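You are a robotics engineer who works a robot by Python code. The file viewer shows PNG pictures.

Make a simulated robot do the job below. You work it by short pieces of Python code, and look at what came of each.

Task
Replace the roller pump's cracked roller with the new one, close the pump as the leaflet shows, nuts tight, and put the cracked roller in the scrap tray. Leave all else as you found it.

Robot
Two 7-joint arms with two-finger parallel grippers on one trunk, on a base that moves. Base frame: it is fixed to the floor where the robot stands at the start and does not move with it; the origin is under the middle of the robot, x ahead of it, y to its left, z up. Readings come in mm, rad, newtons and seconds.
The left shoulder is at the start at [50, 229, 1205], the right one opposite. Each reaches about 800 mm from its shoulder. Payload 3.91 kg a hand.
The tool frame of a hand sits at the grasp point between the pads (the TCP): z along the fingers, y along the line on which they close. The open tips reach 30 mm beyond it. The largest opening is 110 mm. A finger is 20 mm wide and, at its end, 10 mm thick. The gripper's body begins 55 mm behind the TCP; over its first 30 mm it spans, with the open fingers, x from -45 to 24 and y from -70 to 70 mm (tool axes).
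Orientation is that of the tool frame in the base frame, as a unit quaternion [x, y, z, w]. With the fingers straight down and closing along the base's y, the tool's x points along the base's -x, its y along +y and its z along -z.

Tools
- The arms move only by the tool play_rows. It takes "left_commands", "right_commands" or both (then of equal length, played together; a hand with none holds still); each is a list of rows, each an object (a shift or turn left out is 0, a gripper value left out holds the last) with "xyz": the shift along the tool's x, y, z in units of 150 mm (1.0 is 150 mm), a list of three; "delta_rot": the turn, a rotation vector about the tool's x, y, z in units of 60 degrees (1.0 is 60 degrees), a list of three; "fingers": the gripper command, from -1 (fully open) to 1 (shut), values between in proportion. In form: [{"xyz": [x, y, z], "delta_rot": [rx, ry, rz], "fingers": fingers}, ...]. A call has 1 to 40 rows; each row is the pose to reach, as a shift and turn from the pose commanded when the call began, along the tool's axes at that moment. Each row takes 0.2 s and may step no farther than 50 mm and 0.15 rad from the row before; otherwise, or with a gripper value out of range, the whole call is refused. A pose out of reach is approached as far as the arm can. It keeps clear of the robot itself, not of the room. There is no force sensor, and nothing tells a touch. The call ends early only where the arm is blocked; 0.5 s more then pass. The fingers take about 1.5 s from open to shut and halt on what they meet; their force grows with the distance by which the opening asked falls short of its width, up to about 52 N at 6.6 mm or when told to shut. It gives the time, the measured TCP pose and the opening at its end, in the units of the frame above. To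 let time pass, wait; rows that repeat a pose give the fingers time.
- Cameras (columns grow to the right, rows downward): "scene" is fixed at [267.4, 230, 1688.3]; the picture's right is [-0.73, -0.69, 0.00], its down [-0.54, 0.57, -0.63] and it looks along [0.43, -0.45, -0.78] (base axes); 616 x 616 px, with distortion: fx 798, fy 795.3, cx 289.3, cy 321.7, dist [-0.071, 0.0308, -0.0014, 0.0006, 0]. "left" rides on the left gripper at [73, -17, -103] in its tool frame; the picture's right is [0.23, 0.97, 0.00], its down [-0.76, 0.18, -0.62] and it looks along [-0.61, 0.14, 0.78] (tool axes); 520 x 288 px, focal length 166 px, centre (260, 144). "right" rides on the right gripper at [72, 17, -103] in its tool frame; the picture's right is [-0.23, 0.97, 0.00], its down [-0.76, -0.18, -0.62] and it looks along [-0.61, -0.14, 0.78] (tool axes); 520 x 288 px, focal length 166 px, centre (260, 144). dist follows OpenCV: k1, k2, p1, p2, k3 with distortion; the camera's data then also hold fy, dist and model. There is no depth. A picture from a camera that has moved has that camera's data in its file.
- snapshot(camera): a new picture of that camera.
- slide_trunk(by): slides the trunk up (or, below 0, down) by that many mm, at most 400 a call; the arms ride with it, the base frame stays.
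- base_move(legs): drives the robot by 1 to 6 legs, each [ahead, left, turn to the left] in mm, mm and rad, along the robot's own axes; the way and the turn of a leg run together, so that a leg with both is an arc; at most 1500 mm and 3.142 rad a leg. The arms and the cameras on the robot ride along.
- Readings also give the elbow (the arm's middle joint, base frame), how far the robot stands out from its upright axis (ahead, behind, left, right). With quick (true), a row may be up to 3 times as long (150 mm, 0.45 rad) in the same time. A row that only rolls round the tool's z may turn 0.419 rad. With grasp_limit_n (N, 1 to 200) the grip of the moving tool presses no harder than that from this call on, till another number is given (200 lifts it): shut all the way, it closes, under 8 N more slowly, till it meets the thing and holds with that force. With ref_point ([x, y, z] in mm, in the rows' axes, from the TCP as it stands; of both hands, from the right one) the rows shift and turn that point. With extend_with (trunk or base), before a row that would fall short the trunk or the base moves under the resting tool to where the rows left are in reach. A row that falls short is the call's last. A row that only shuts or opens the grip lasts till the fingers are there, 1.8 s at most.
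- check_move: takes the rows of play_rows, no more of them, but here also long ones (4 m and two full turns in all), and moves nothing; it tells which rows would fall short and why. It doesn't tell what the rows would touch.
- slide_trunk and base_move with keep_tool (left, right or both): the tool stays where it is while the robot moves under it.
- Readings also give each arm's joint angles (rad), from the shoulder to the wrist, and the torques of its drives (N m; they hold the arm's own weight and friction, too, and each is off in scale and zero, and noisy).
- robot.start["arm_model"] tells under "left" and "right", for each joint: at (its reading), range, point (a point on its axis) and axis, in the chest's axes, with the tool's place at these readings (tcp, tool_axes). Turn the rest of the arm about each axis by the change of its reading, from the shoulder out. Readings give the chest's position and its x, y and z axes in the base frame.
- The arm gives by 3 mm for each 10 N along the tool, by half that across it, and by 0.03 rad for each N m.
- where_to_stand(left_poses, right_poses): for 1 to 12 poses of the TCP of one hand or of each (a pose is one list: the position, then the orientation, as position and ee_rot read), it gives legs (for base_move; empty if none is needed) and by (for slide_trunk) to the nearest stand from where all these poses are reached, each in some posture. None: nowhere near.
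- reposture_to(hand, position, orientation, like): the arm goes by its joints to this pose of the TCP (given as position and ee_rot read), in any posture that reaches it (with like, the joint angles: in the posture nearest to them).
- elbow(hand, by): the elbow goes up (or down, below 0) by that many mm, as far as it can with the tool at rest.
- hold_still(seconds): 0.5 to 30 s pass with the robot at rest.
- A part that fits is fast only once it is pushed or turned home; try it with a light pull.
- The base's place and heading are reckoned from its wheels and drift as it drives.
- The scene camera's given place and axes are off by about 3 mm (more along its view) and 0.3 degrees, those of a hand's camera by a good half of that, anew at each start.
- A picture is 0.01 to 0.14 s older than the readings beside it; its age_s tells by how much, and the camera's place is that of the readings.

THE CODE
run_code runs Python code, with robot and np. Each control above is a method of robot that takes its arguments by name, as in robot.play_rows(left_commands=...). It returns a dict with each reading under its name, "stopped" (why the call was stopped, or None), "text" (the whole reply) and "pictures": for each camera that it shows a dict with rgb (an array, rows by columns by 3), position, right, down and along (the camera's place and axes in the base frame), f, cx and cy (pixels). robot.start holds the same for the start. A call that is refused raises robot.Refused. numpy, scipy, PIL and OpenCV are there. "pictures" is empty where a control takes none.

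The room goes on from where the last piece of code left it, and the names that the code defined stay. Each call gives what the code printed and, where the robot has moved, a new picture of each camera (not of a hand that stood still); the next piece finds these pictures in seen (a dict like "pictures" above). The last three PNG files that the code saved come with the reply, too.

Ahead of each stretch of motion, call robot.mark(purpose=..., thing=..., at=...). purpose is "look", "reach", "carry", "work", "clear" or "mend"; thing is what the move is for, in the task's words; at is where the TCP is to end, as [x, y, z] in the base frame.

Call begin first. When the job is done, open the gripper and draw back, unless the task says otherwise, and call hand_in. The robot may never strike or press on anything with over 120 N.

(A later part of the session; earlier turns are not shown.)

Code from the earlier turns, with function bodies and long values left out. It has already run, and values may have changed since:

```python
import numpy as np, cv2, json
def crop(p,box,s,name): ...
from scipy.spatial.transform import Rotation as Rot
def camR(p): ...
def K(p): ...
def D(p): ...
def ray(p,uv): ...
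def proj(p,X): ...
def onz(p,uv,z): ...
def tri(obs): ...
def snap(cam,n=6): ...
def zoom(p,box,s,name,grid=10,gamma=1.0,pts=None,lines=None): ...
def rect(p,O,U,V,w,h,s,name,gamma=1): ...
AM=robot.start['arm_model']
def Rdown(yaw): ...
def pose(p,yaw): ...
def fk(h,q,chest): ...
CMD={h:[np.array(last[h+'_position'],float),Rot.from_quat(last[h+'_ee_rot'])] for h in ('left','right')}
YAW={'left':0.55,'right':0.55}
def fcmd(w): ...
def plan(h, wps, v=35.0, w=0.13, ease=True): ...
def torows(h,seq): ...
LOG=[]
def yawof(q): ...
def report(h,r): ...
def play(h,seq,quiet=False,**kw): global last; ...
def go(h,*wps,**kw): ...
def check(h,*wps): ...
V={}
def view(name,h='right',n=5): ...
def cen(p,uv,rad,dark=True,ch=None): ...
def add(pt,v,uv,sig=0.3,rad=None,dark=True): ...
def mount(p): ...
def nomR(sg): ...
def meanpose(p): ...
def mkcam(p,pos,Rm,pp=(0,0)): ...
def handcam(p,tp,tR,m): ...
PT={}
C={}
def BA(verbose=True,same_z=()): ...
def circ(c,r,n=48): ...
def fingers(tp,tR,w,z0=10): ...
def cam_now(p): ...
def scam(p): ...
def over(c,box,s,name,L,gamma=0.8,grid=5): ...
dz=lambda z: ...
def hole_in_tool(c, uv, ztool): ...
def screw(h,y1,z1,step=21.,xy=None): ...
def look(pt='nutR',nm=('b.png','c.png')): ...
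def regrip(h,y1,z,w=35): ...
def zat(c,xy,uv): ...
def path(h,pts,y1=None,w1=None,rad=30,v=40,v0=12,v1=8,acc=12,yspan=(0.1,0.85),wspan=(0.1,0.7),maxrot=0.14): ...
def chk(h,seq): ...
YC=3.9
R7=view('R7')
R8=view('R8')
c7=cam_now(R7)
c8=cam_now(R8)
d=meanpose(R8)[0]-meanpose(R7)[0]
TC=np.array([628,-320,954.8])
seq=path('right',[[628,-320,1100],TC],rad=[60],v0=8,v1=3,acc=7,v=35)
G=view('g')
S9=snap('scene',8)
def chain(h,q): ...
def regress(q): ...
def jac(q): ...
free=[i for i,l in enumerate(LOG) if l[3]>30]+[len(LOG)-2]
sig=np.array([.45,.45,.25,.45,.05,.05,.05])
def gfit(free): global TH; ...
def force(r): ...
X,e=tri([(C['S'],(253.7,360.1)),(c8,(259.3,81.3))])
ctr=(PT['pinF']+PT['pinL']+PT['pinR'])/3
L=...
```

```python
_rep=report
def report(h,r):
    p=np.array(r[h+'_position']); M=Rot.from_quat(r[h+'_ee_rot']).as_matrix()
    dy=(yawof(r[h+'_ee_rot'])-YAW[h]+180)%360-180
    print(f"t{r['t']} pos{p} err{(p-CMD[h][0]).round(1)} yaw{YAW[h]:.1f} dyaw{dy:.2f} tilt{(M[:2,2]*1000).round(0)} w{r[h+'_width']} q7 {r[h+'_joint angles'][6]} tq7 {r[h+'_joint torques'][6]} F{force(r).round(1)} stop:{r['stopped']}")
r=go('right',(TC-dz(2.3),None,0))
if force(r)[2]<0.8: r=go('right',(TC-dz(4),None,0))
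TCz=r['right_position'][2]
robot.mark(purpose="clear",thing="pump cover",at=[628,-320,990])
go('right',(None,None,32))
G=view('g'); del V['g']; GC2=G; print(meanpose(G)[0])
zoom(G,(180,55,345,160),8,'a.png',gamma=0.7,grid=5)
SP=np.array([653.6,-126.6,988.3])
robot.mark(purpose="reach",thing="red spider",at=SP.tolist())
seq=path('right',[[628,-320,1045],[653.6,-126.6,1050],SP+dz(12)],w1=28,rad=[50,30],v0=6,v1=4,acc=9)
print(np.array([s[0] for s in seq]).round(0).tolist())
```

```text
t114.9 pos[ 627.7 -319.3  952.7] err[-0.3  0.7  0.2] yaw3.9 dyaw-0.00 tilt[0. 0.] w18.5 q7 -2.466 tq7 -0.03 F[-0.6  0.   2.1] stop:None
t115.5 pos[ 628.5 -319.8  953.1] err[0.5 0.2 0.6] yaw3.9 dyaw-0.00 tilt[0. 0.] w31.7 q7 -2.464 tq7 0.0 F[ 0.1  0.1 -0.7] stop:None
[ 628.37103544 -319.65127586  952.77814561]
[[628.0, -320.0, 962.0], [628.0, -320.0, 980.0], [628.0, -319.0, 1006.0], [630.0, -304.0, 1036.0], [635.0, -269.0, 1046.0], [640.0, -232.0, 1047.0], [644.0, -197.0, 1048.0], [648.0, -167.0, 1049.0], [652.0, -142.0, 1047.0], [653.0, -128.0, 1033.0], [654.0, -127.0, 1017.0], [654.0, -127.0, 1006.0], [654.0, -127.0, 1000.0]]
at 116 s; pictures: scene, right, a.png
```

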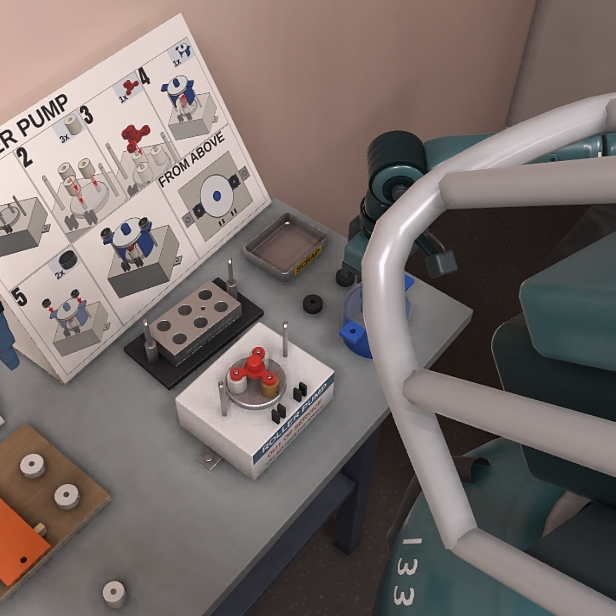

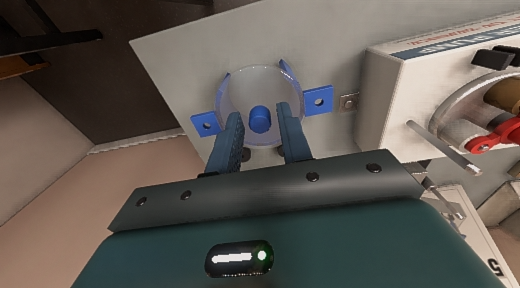

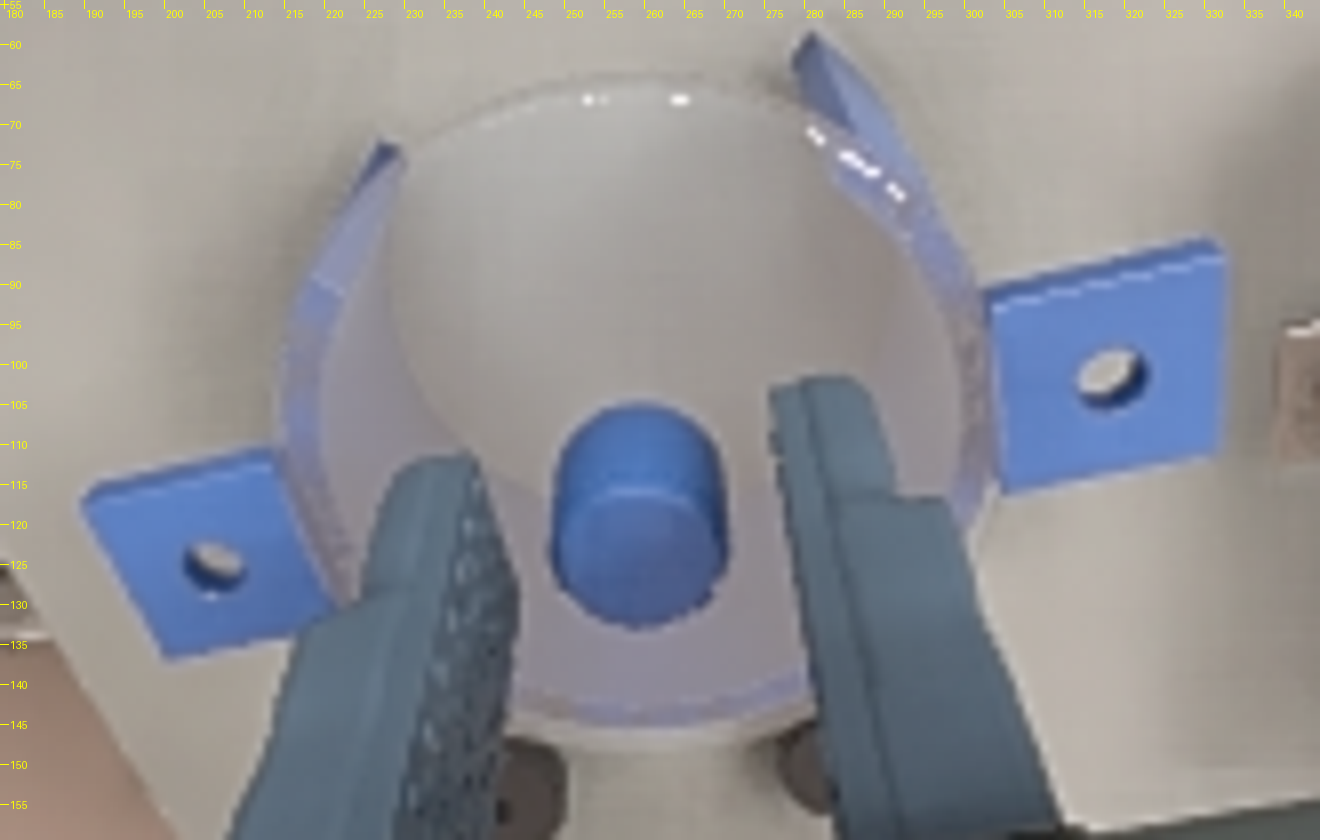

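```python
YS=-56.1
seq=path('right',[[628,-320,1045],[653.6,-126.6,1050],SP+dz(10)],y1=YS,w1=27,rad=[50,30],v0=6,v1=4,acc=9,yspan=(0.1,0.85))
play('right',seq)
R9=view('R9'); c=cam_now(R9); print(meanpose(R9)[0])
L=[circ([*ctr[:2],968],7.5)]+[circ([*PT[k][:2],955.5],3) for k in ('pinF','pinL','pinR')]
over(c,(210,70,310,160),11,'a.png',L,gamma=0.8)
```

```text
t118.8 pos[ 654.5 -127.2  997.9] err[ 0.9 -0.6 -0.4] yaw-56.1 dyaw0.15 tilt[ 1. -3.] w27.0 q7 -0.983 tq7 0.03 F[-0.2 -0.1  1. ] stop:None
[ 654.10168614 -127.04863285  997.7186465 ]
at 119 s; pictures: scene, right, a.png
```

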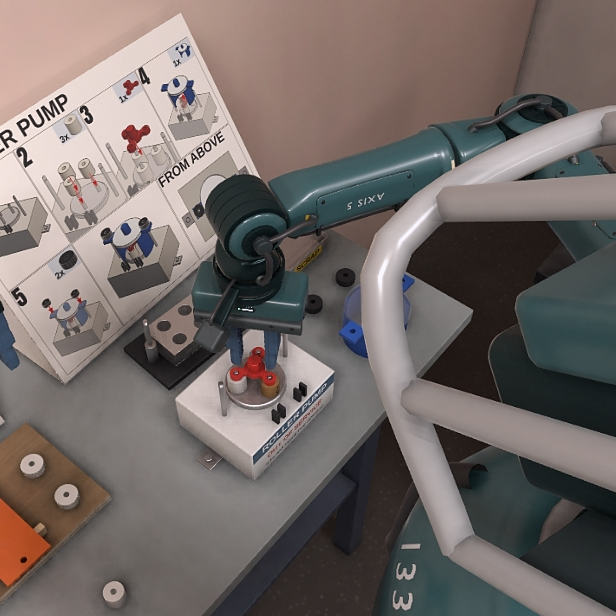

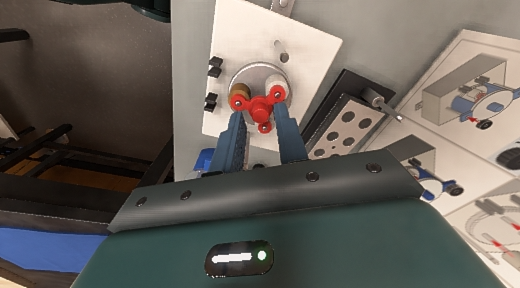

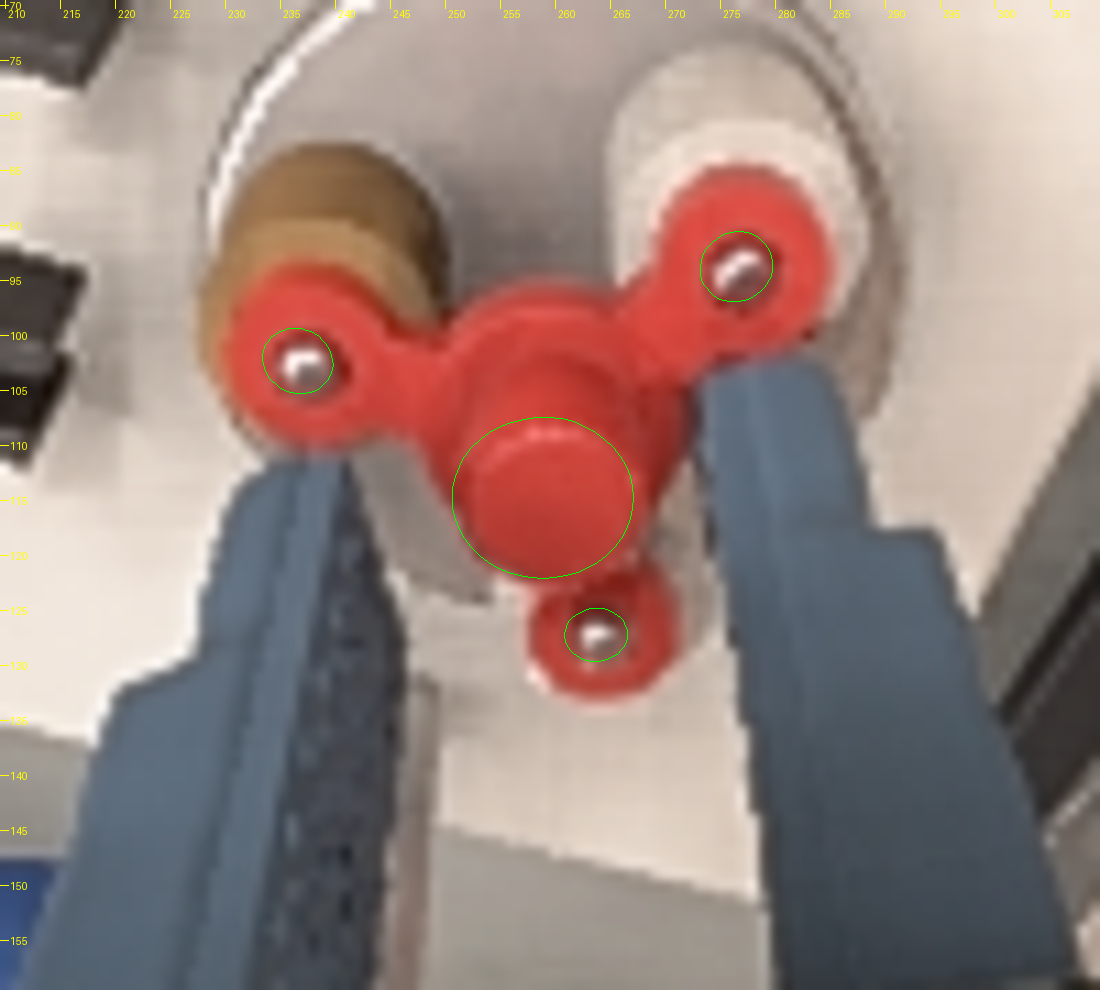

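```python
go('right',(SP,None,27,5),(None,None,0))
R10=view('R10'); c=cam_now(R10); print(meanpose(R10)[0])
over(c,(210,70,310,160),11,'a.png',L,gamma=0.8)
TS=np.array([612,25,900.])
robot.mark(purpose="carry",thing="red spider",at=TS.tolist())
r=go('right',(SP+dz(3),None,0,3),(SP+dz(12),None,0,5))
R11=view('R11'); c=cam_now(R11); print(meanpose(R11)[0])
over(c,(210,70,310,160),11,'b.png',L,gamma=0.8)
Sx=snap('scene',5); zoom(Sx,(210,310,310,425),9,'c.png',gamma=0.9,grid=5)
```

```text
t120.0 pos[ 652.2 -126.8  989.1] err[-1.4 -0.2  0.8] yaw-56.1 dyaw0.15 tilt[ 1. -3.] w14.3 q7 -0.981 tq7 0.02 F[0.4 0.2 0.1] stop:None
[ 652.8952232  -126.35529484  989.23781795]
t120.9 pos[ 652.3 -127.7 1001.2] err[-1.3 -1.1  0.9] yaw-56.1 dyaw0.15 tilt[0. 0.] w14.3 q7 -0.979 tq7 -0.06 F[ 0.8  0.3 -0.6] stop:None
[ 652.73412916 -127.5888614  1000.44036362]
at 121 s; pictures: scene, right, a.png, b.png, c.png
```

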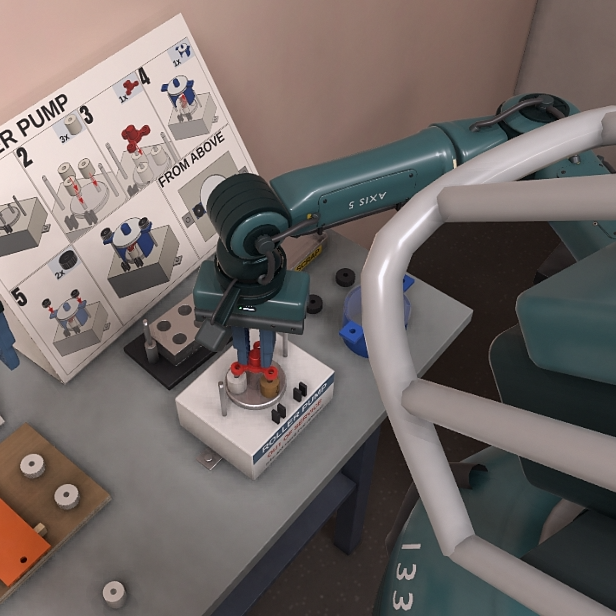

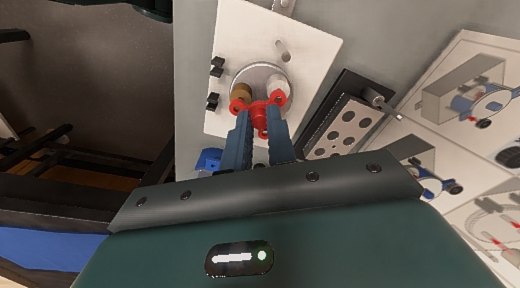

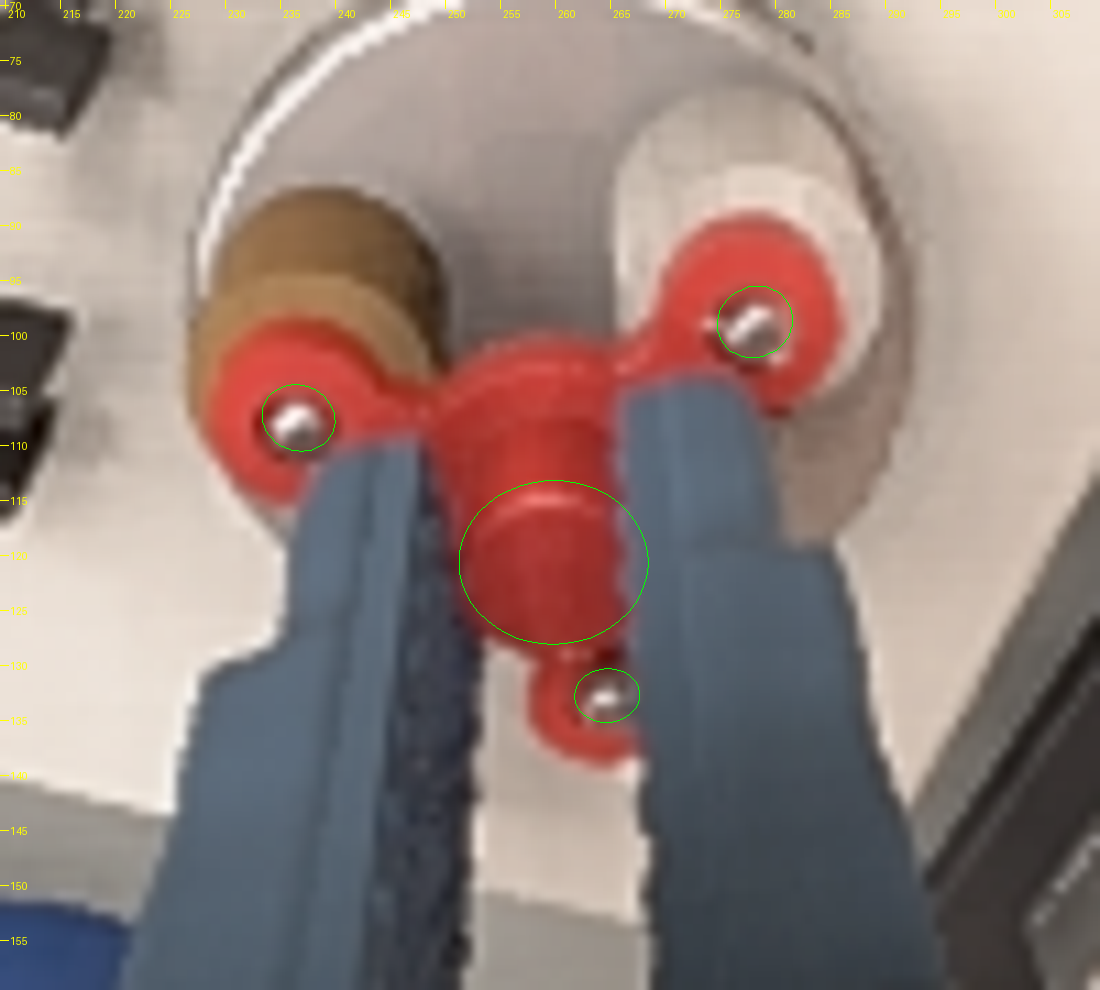

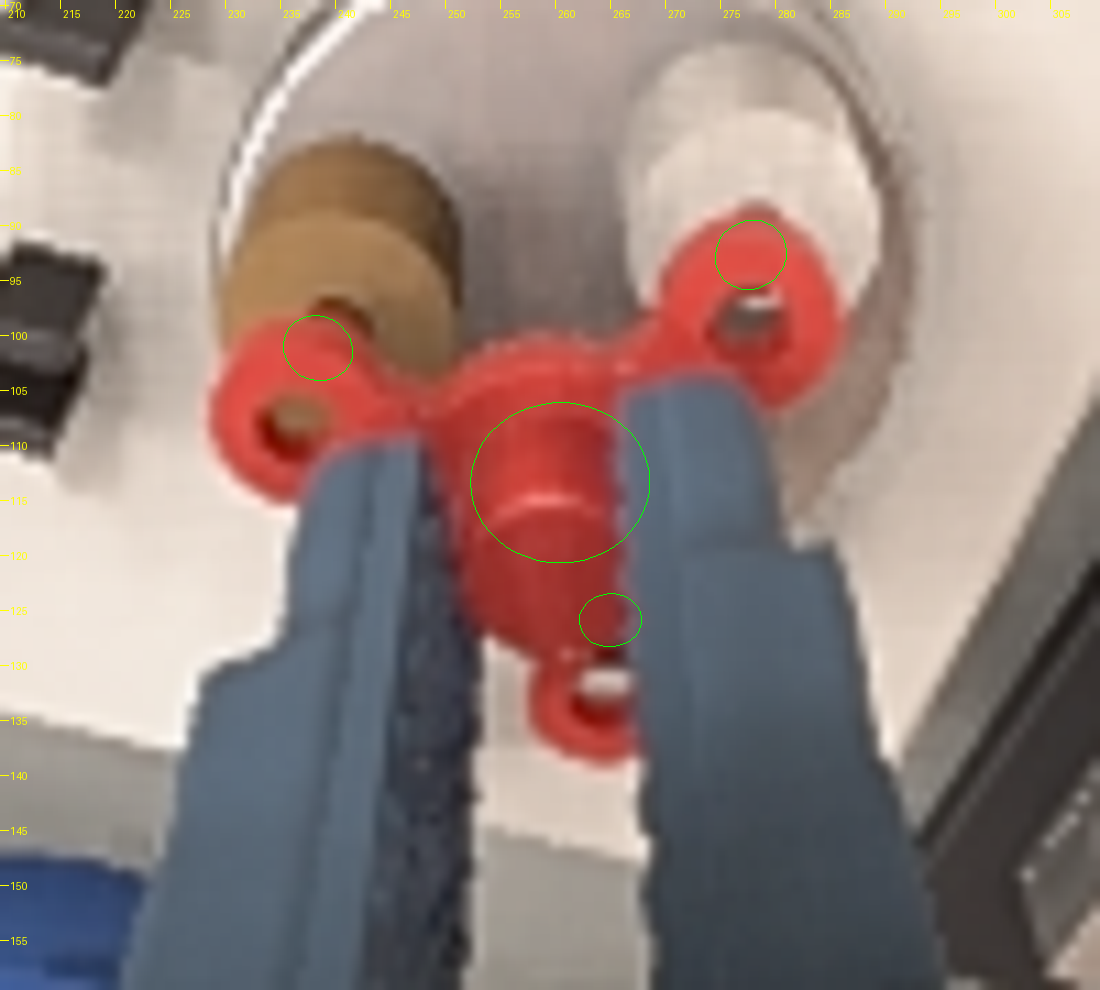

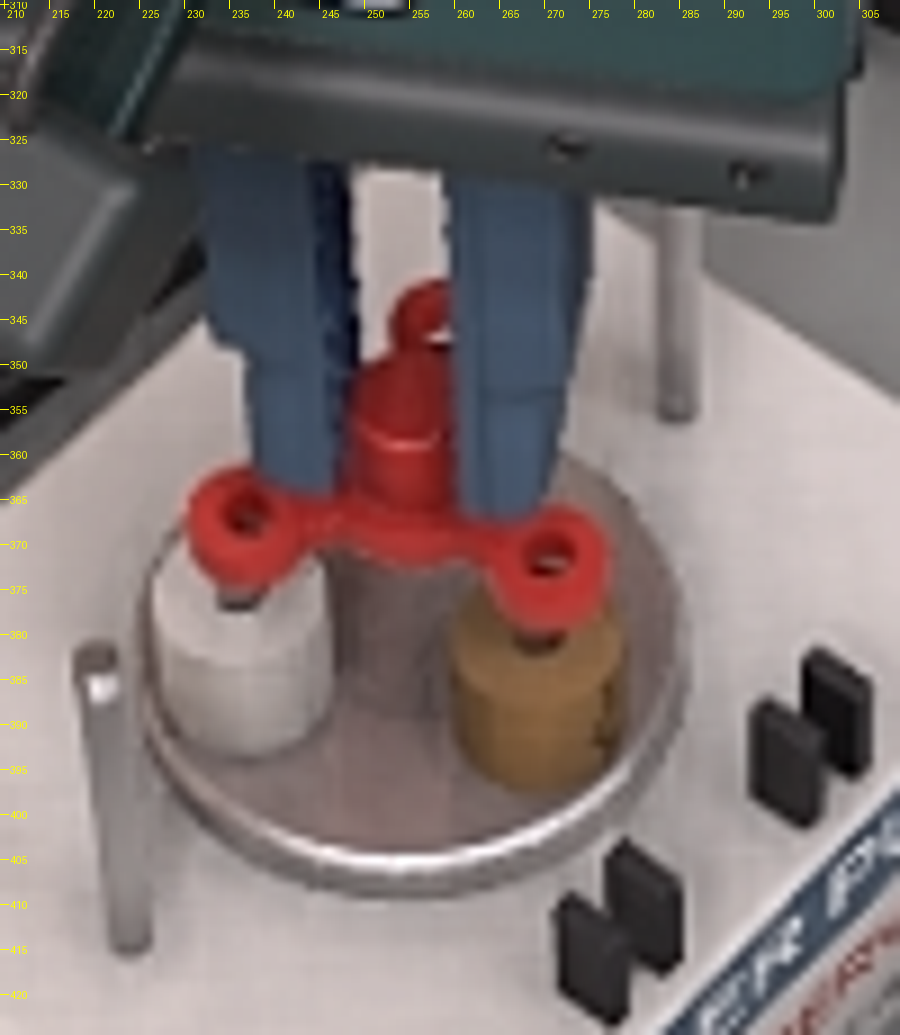

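```python
TS=np.array([612,25,898.8])
seq=path('right',[[653.6,-126.6,1045],[612,25,1040],TS],rad=[25,55],v0=8,v1=3,acc=8)
print(np.array([s[0] for s in seq]).round(0).tolist()); chk('right',seq)
r=play('right',seq)
if force(r)[2]<1.2: r=go('right',(TS-dz(1.5),None,0))
G=view('g'); del V['g']; GS1=G; print(meanpose(G)[0])
S12=snap('scene',8)
zoom(S12,(215,335,295,415),13,'a.png',gamma=0.9,grid=5)
zoom(G,(210,70,310,160),10,'b.png',gamma=0.8,grid=5)
```

```text
[[654.0, -127.0, 1011.0], [653.0, -126.0, 1029.0], [649.0, -109.0, 1044.0], [640.0, -78.0, 1043.0], [630.0, -42.0, 1042.0], [621.0, -7.0, 1038.0], [614.0, 18.0, 1018.0], [612.0, 25.0, 989.0], [612.0, 25.0, 964.0], [612.0, 25.0, 943.0], [612.0, 25.0, 925.0], [612.0, 25.0, 912.0], [612.0, 25.0, 904.0], [612.0, 25.0, 899.0]]
14 every row is in reach
t124.0 pos[610.5  25.9 900.6] err[-1.5  0.9  1.8] yaw-56.1 dyaw0.25 tilt[ 4. -2.] w14.3 q7 -0.703 tq7 0.04 F[0.5 0.2 4. ] stop:None
[610.37163879  25.78828008 900.25415209]
at 124 s; pictures: scene, right, a.png, b.png
```

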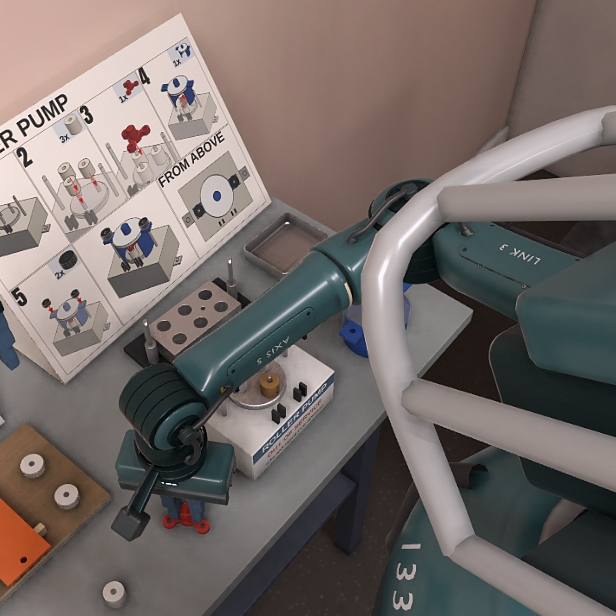

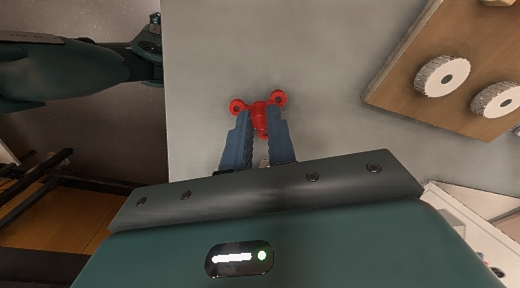

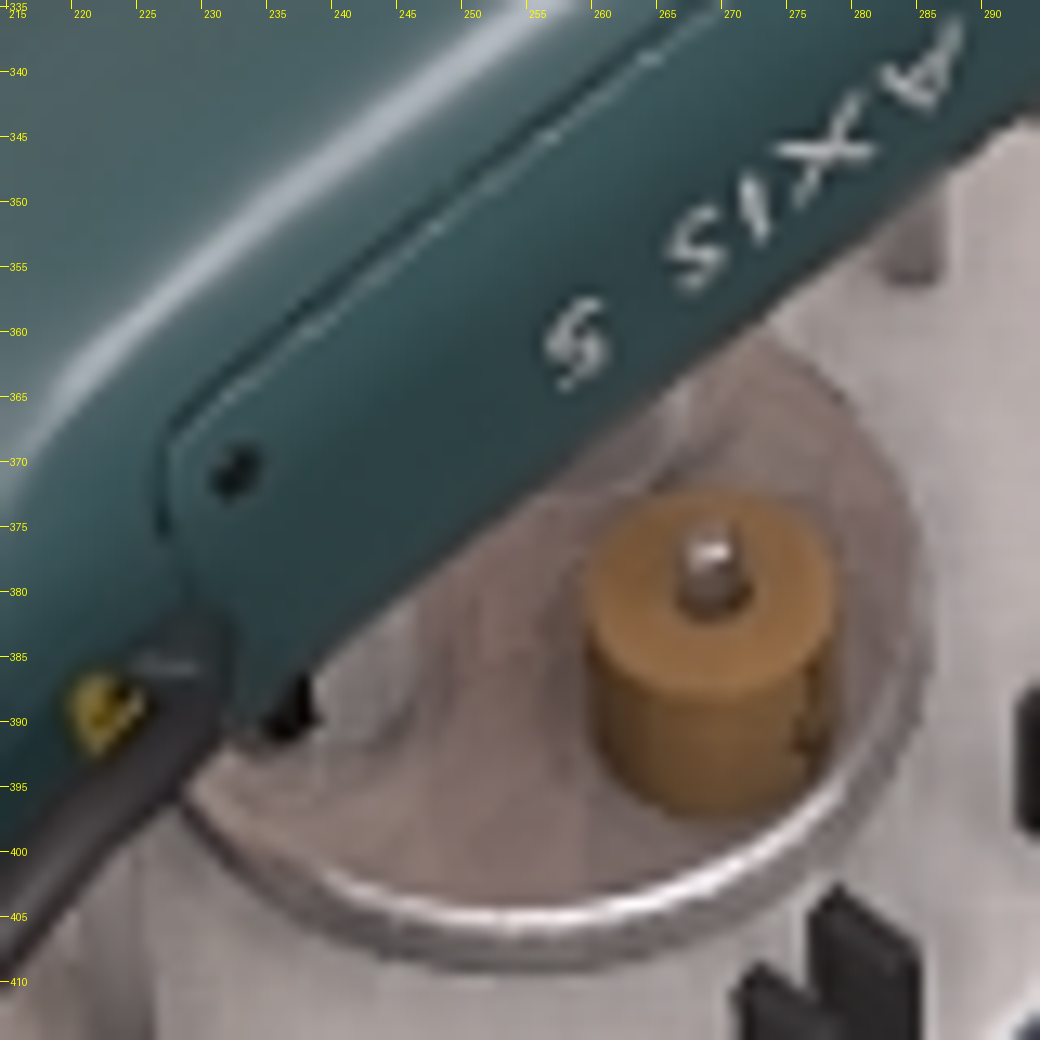

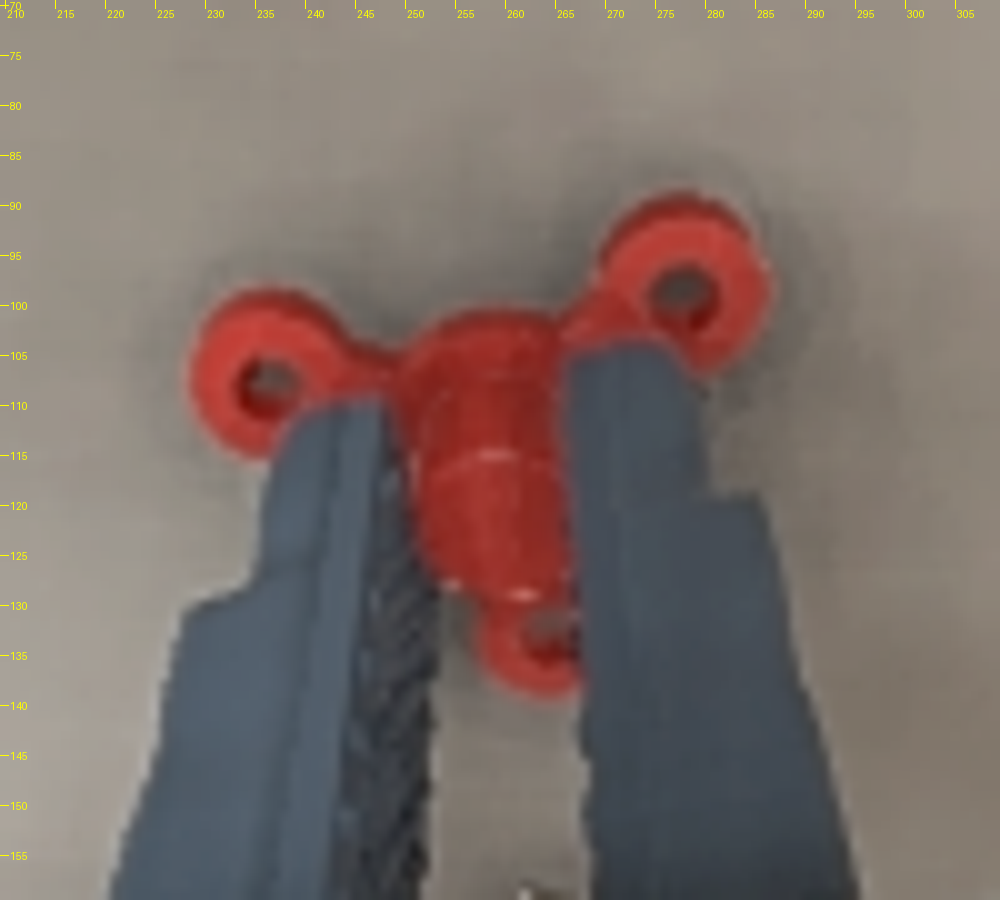

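```python
print([onz(C['S'],uv,938).round(0) for uv in [(273,409),(279,403),(295,387),(301,382)]])
robot.mark(purpose="clear",thing="red spider",at=[612,25,930])
go('right',([612,25,899.8],None,0),(None,None,27))
G=view('g'); del V['g']; GS2=G; print(meanpose(G)[0])
PF=np.array([PT['pinF'][0],PT['pinF'][1],965.])
robot.mark(purpose="reach",thing="cracked roller",at=PF.tolist())
seq=path('right',[[612,25,1040],[PF[0],PF[1],1042],PF+dz(22)],y1=YC,w1=35,rad=[55,30],v0=6,v1=4,acc=9,yspan=(0.12,0.85))
print(np.array([s[0] for s in seq]).round(0).tolist()); chk('right',seq)
play('right',seq)
R13=view('R13'); c=cam_now(R13); print(meanpose(R13)[0])
L=[circ([*PT[k][:2],955.5],2) for k in ('pinF','pinL','pinR')]+[circ([*PT[k][:2],950],11) for k in ('pinF','pinL','pinR')]
over(c,(210,70,310,160),11,'a.png',L,gamma=0.8)
```

```text
[array([ 607., -108.,  938.]), array([ 607., -118.,  938.]), array([ 609., -147.,  938.]), array([ 609., -156.,  938.])]
t124.7 pos[611.2  25.1 900.2] err[-0.8  0.1  0.4] yaw-56.1 dyaw0.25 tilt[ 1. -3.] w27.1 q7 -0.703 tq7 0.04 F[ 0.1 -0.1  0.1] stop:None
[610.882043    25.71364168 899.47170717]
[[612.0, 25.0, 910.0], [612.0, 25.0, 928.0], [612.0, 25.0, 955.0], [612.0, 25.0, 985.0], [613.0, 19.0, 1014.0], [615.0, -1.0, 1035.0], [619.0, -30.0, 1041.0], [623.0, -60.0, 1041.0], [627.0, -90.0, 1041.0], [630.0, -115.0, 1038.0], [632.0, -127.0, 1021.0], [632.0, -128.0, 1005.0], [632.0, -128.0, 993.0], [632.0, -128.0, 987.0]]
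14 every row is in reach
t127.8 pos[ 630.6 -128.2  986.4] err[-1.  -0.4 -0.6] yaw3.9 dyaw0.23 tilt[ 0. -2.] w35.4 q7 -1.976 tq7 0.05 F[-0.2 -0.2  1.1] stop:None
[ 631.14292218 -128.56286301  986.09216049]
at 128 s; pictures: scene, right, a.png
```

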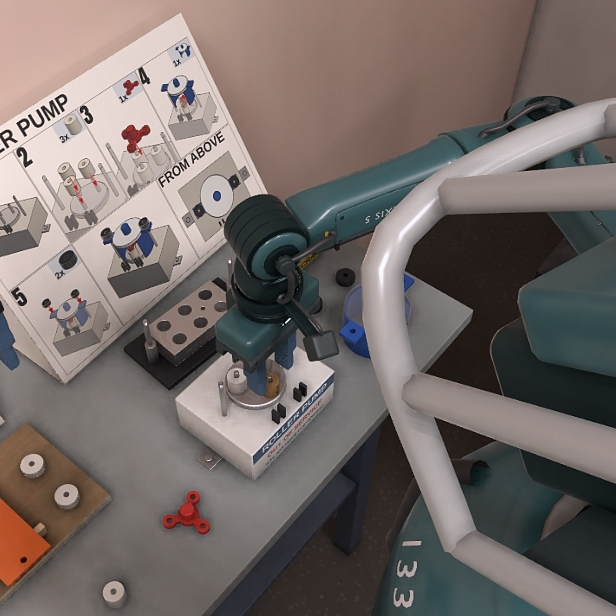

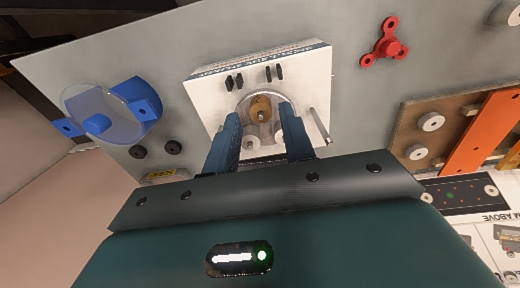

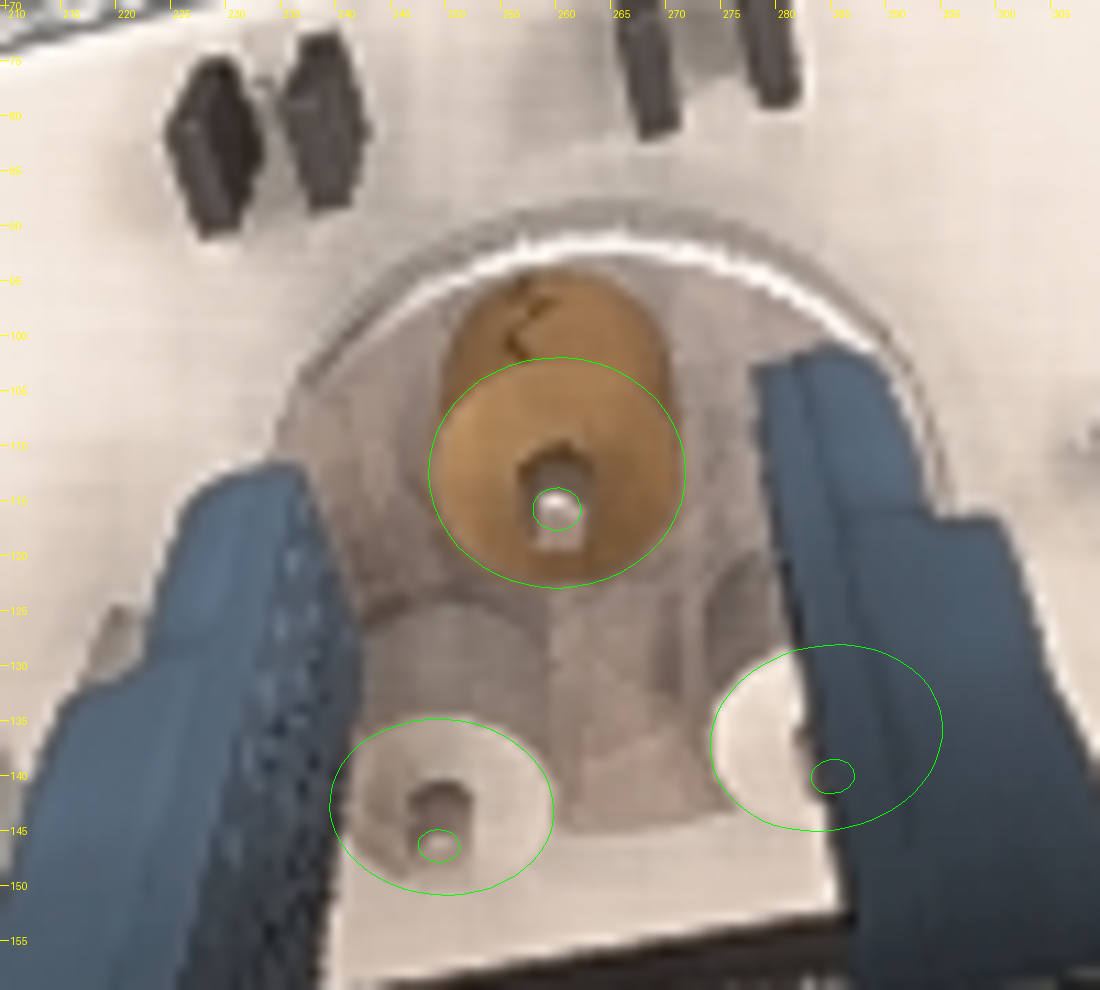

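```python
go('right',(PF+dz(4),None,34,10),(PF,None,34,4),(None,None,0))
R14=view('R14'); c=cam_now(R14); print(meanpose(R14)[0])
over(c,(210,80,310,160),10,'a.png',L,gamma=0.8)
for z in (880,885): print([onz(C['S'],uv,z).round(0) for uv in [(243,247),(286,212),(328,236),(285,274)]])
print(tri([(C['S'],(285,272.5)),(c8,(192.5,133))]))
print('leaflet foot',[onz(C['S'],uv,860).round(0) for uv in [(271,203),(180,283)]])
robot.mark(purpose="carry",thing="cracked roller",at=[815,-345,900])
r=go('right',(PF+dz(4),None,0,4),(PF+dz(40),None,0,10))
R15=view('R15'); c=cam_now(R15); print(meanpose(R15)[0])
over(c,(210,80,310,160),10,'b.png',L,gamma=0.8)
```

```text
t129.2 pos[ 631.7 -128.9  964.2] err[ 0.1 -1.1 -0.8] yaw3.9 dyaw0.34 tilt[4. 2.] w20.7 q7 -1.983 tq7 -0.05 F[ 0.1  1.3 -0.4] stop:None
[ 631.32646564 -129.01792775  963.87480423]
[array([ 851., -298.,  880.]), array([ 857., -392.,  880.]), array([ 779., -397.,  880.]), array([ 773., -302.,  880.])]
[array([ 848., -295.,  885.]), array([ 853., -388.,  885.]), array([ 776., -393.,  885.]), array([ 770., -299.,  885.])]
(array([ 784.1, -314.4,  863.9]), [[0.6, 0.4], [0.2, 0.3]])
leaflet foot [array([ 901., -405.,  860.]), array([ 880., -202.,  860.])]
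t130.7 pos[ 630.5 -129.  1004.8] err[-1.1 -1.2 -0.2] yaw3.9 dyaw0.34 tilt[4. 2.] w20.7 q7 -1.972 tq7 -0.12 F[ 0.7  0.4 -2.2] stop:None
[ 630.81189305 -128.52036629 1004.30034722]
at 131 s; pictures: scene, right, a.png, b.png
```

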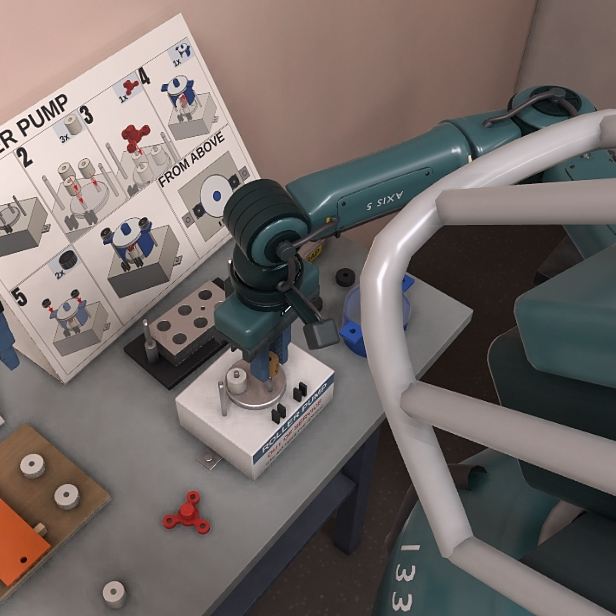

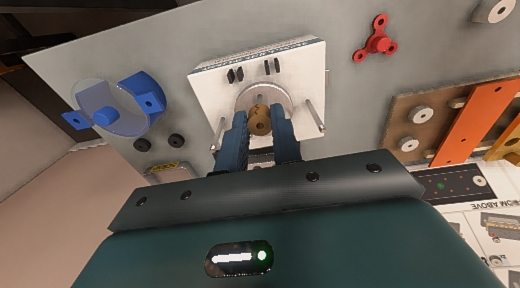

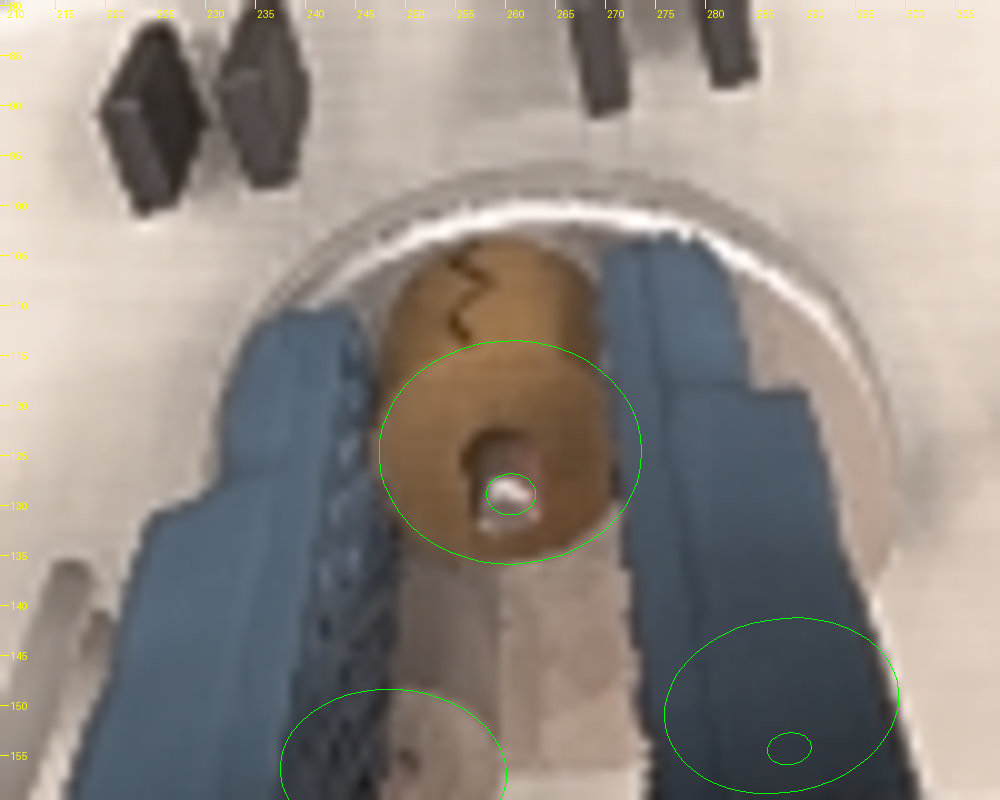

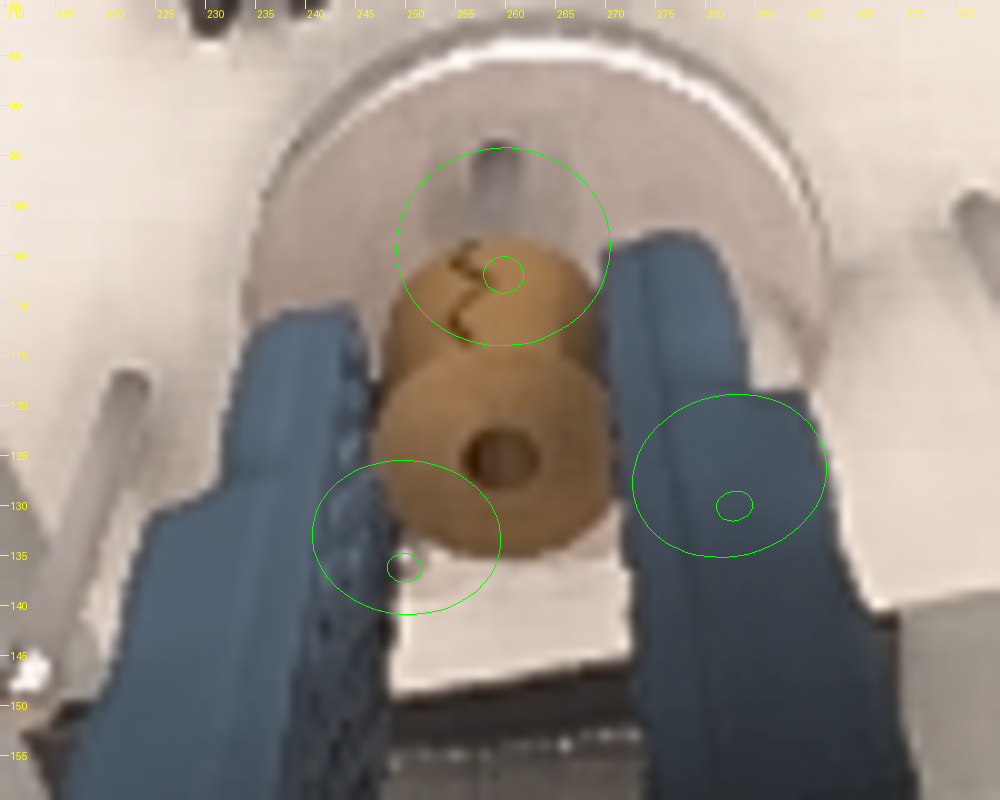

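```python
TT=np.array([808,-347,898.5])
robot.mark(purpose="carry",thing="cracked roller",at=TT.tolist())
seq=path('right',[[PF[0],PF[1],1045],[808,-347,1020],TT],y1=0,rad=[22,70],v0=10,v1=3,acc=8)
print(np.array([s[0] for s in seq]).round(0).tolist()); chk('right',seq)
```

```text
[[632.0, -128.0, 1018.0], [634.0, -131.0, 1038.0], [651.0, -152.0, 1042.0], [673.0, -179.0, 1039.0], [697.0, -209.0, 1036.0], [720.0, -238.0, 1032.0], [744.0, -268.0, 1029.0], [768.0, -297.0, 1025.0], [789.0, -323.0, 1014.0], [802.0, -340.0, 992.0], [807.0, -346.0, 967.0], [808.0, -347.0, 944.0], [808.0, -347.0, 926.0], [808.0, -347.0, 913.0], [808.0, -347.0, 903.0], [808.0, -347.0, 898.0]]
16 every row is in reach
at 131 s; pictures: scene
```

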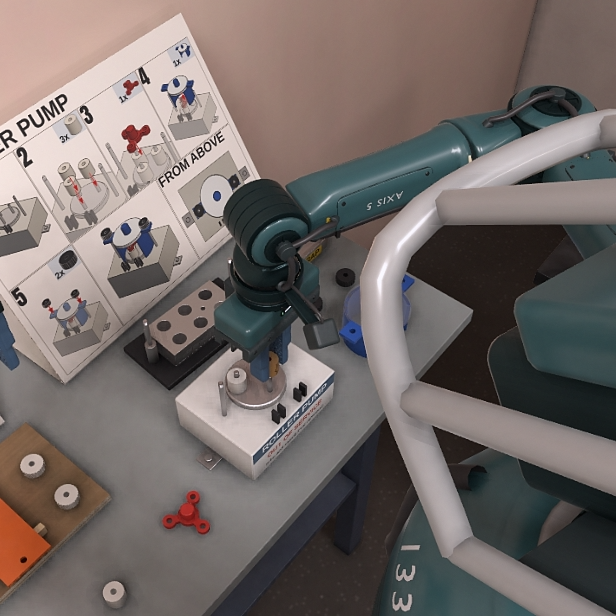

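```python
r=play('right',seq)
G=view('g'); del V['g']; print(meanpose(G)[0])
S16=snap('scene',8)
zoom(scam(S16),(215,335,295,415),13,'a.png',gamma=0.9,grid=5,lines=[proj(C['S'],circ([*PT['pinF'][:2],z],2.5)) for z in (928,957.5)])
zoom(S16,(230,190,340,300),8,'b.png',gamma=0.9)
```

```text
t134.2 pos[ 807.8 -347.9  900.7] err[-0.2 -0.9  2.2] yaw0.0 dyaw-0.11 tilt[4. 2.] w20.7 q7 -2.918 tq7 -0.07 F[-0.4 -0.4  5.9] stop:None
[ 808.29822573 -347.64685947  900.32192022]
at 134 s; pictures: scene, right, a.png, b.png
```

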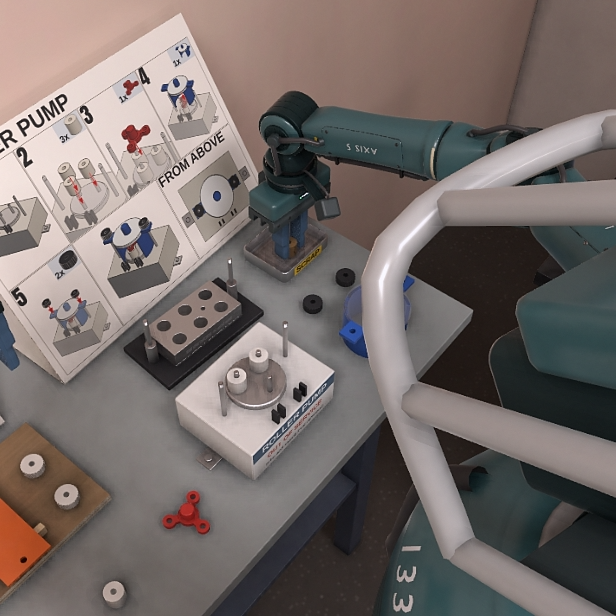

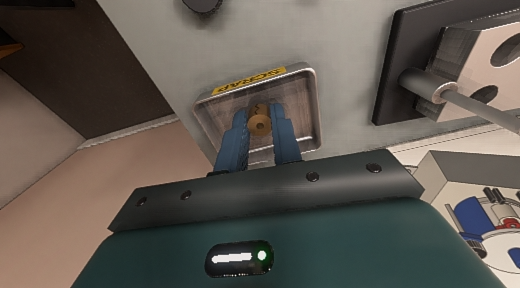

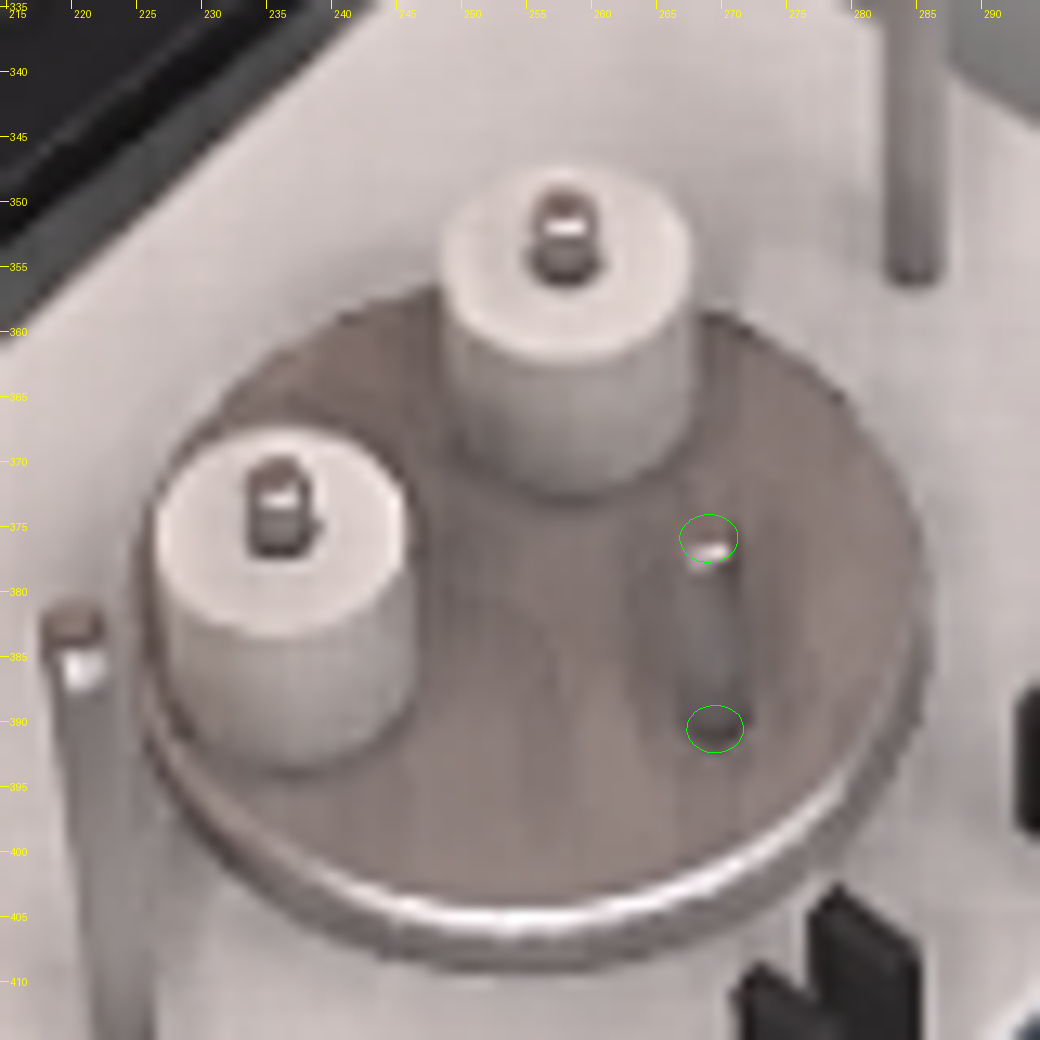

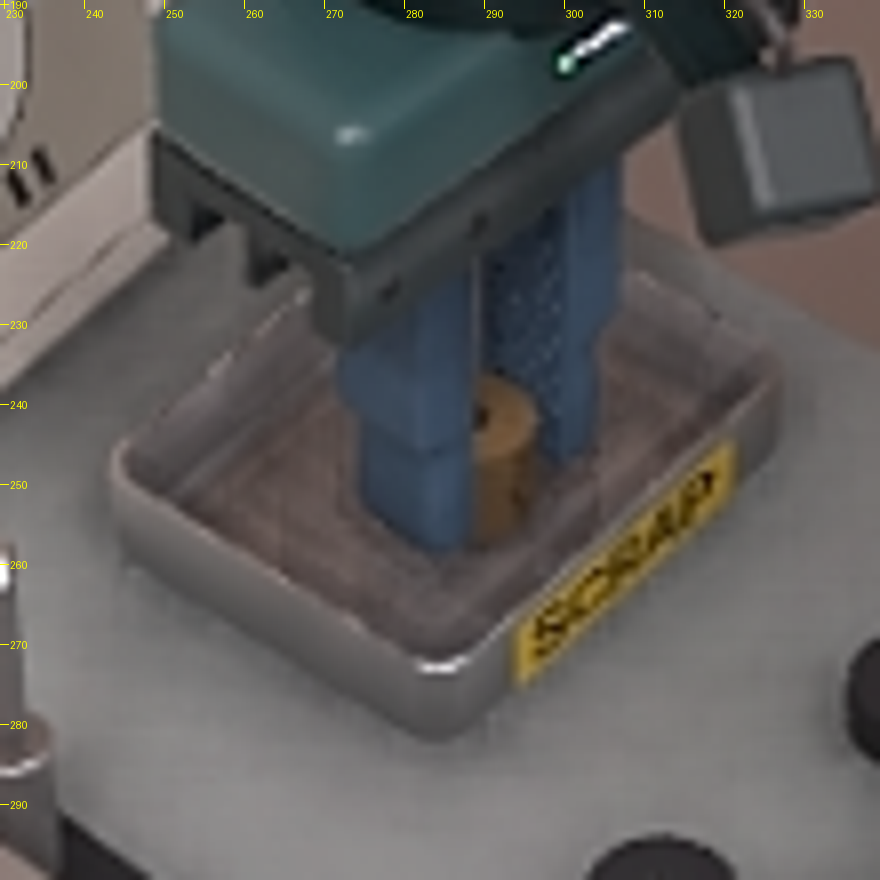

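```python
robot.mark(purpose="clear",thing="cracked roller",at=[808,-347,940])
go('right',([808,-347,900.3],None,0),(None,None,35))
NW=np.array([597.2,140.5,895.5])
seq=path('right',[[808,-347,1030],[615,-55,1042],[597.2,55,955],[597.2,140.5,950],NW+dz(24)],y1=YC,w1=36,rad=[70,50,40,22],v0=6,v1=5,acc=9)
print(np.array([s[0] for s in seq]).round(0).tolist()); chk('right',seq)
```

```text
t135.2 pos[ 807.9 -347.1  898.3] err[-0.1 -0.1 -2. ] yaw0.0 dyaw0.00 tilt[4. 0.] w35.8 q7 -2.915 tq7 0.0 F[0.2 0.  0.2] stop:None
[[808.0, -347.0, 911.0], [808.0, -347.0, 931.0], [808.0, -347.0, 959.0], [805.0, -342.0, 995.0], [790.0, -320.0, 1024.0], [769.0, -288.0, 1032.0], [747.0, -255.0, 1034.0], [725.0, -222.0, 1035.0], [703.0, -188.0, 1037.0], [681.0, -155.0, 1038.0], [659.0, -122.0, 1039.0], [638.0, -89.0, 1040.0], [620.0, -54.0, 1033.0], [610.0, -21.0, 1015.0], [604.0, 10.0, 991.0], [600.0, 41.0, 968.0], [598.0, 73.0, 956.0], [597.0, 102.0, 952.0], [597.0, 125.0, 950.0], [597.0, 138.0, 939.0], [597.0, 140.0, 927.0], [597.0, 140.0, 920.0]]
22 every row is in reach
at 135 s; pictures: scene, right
```

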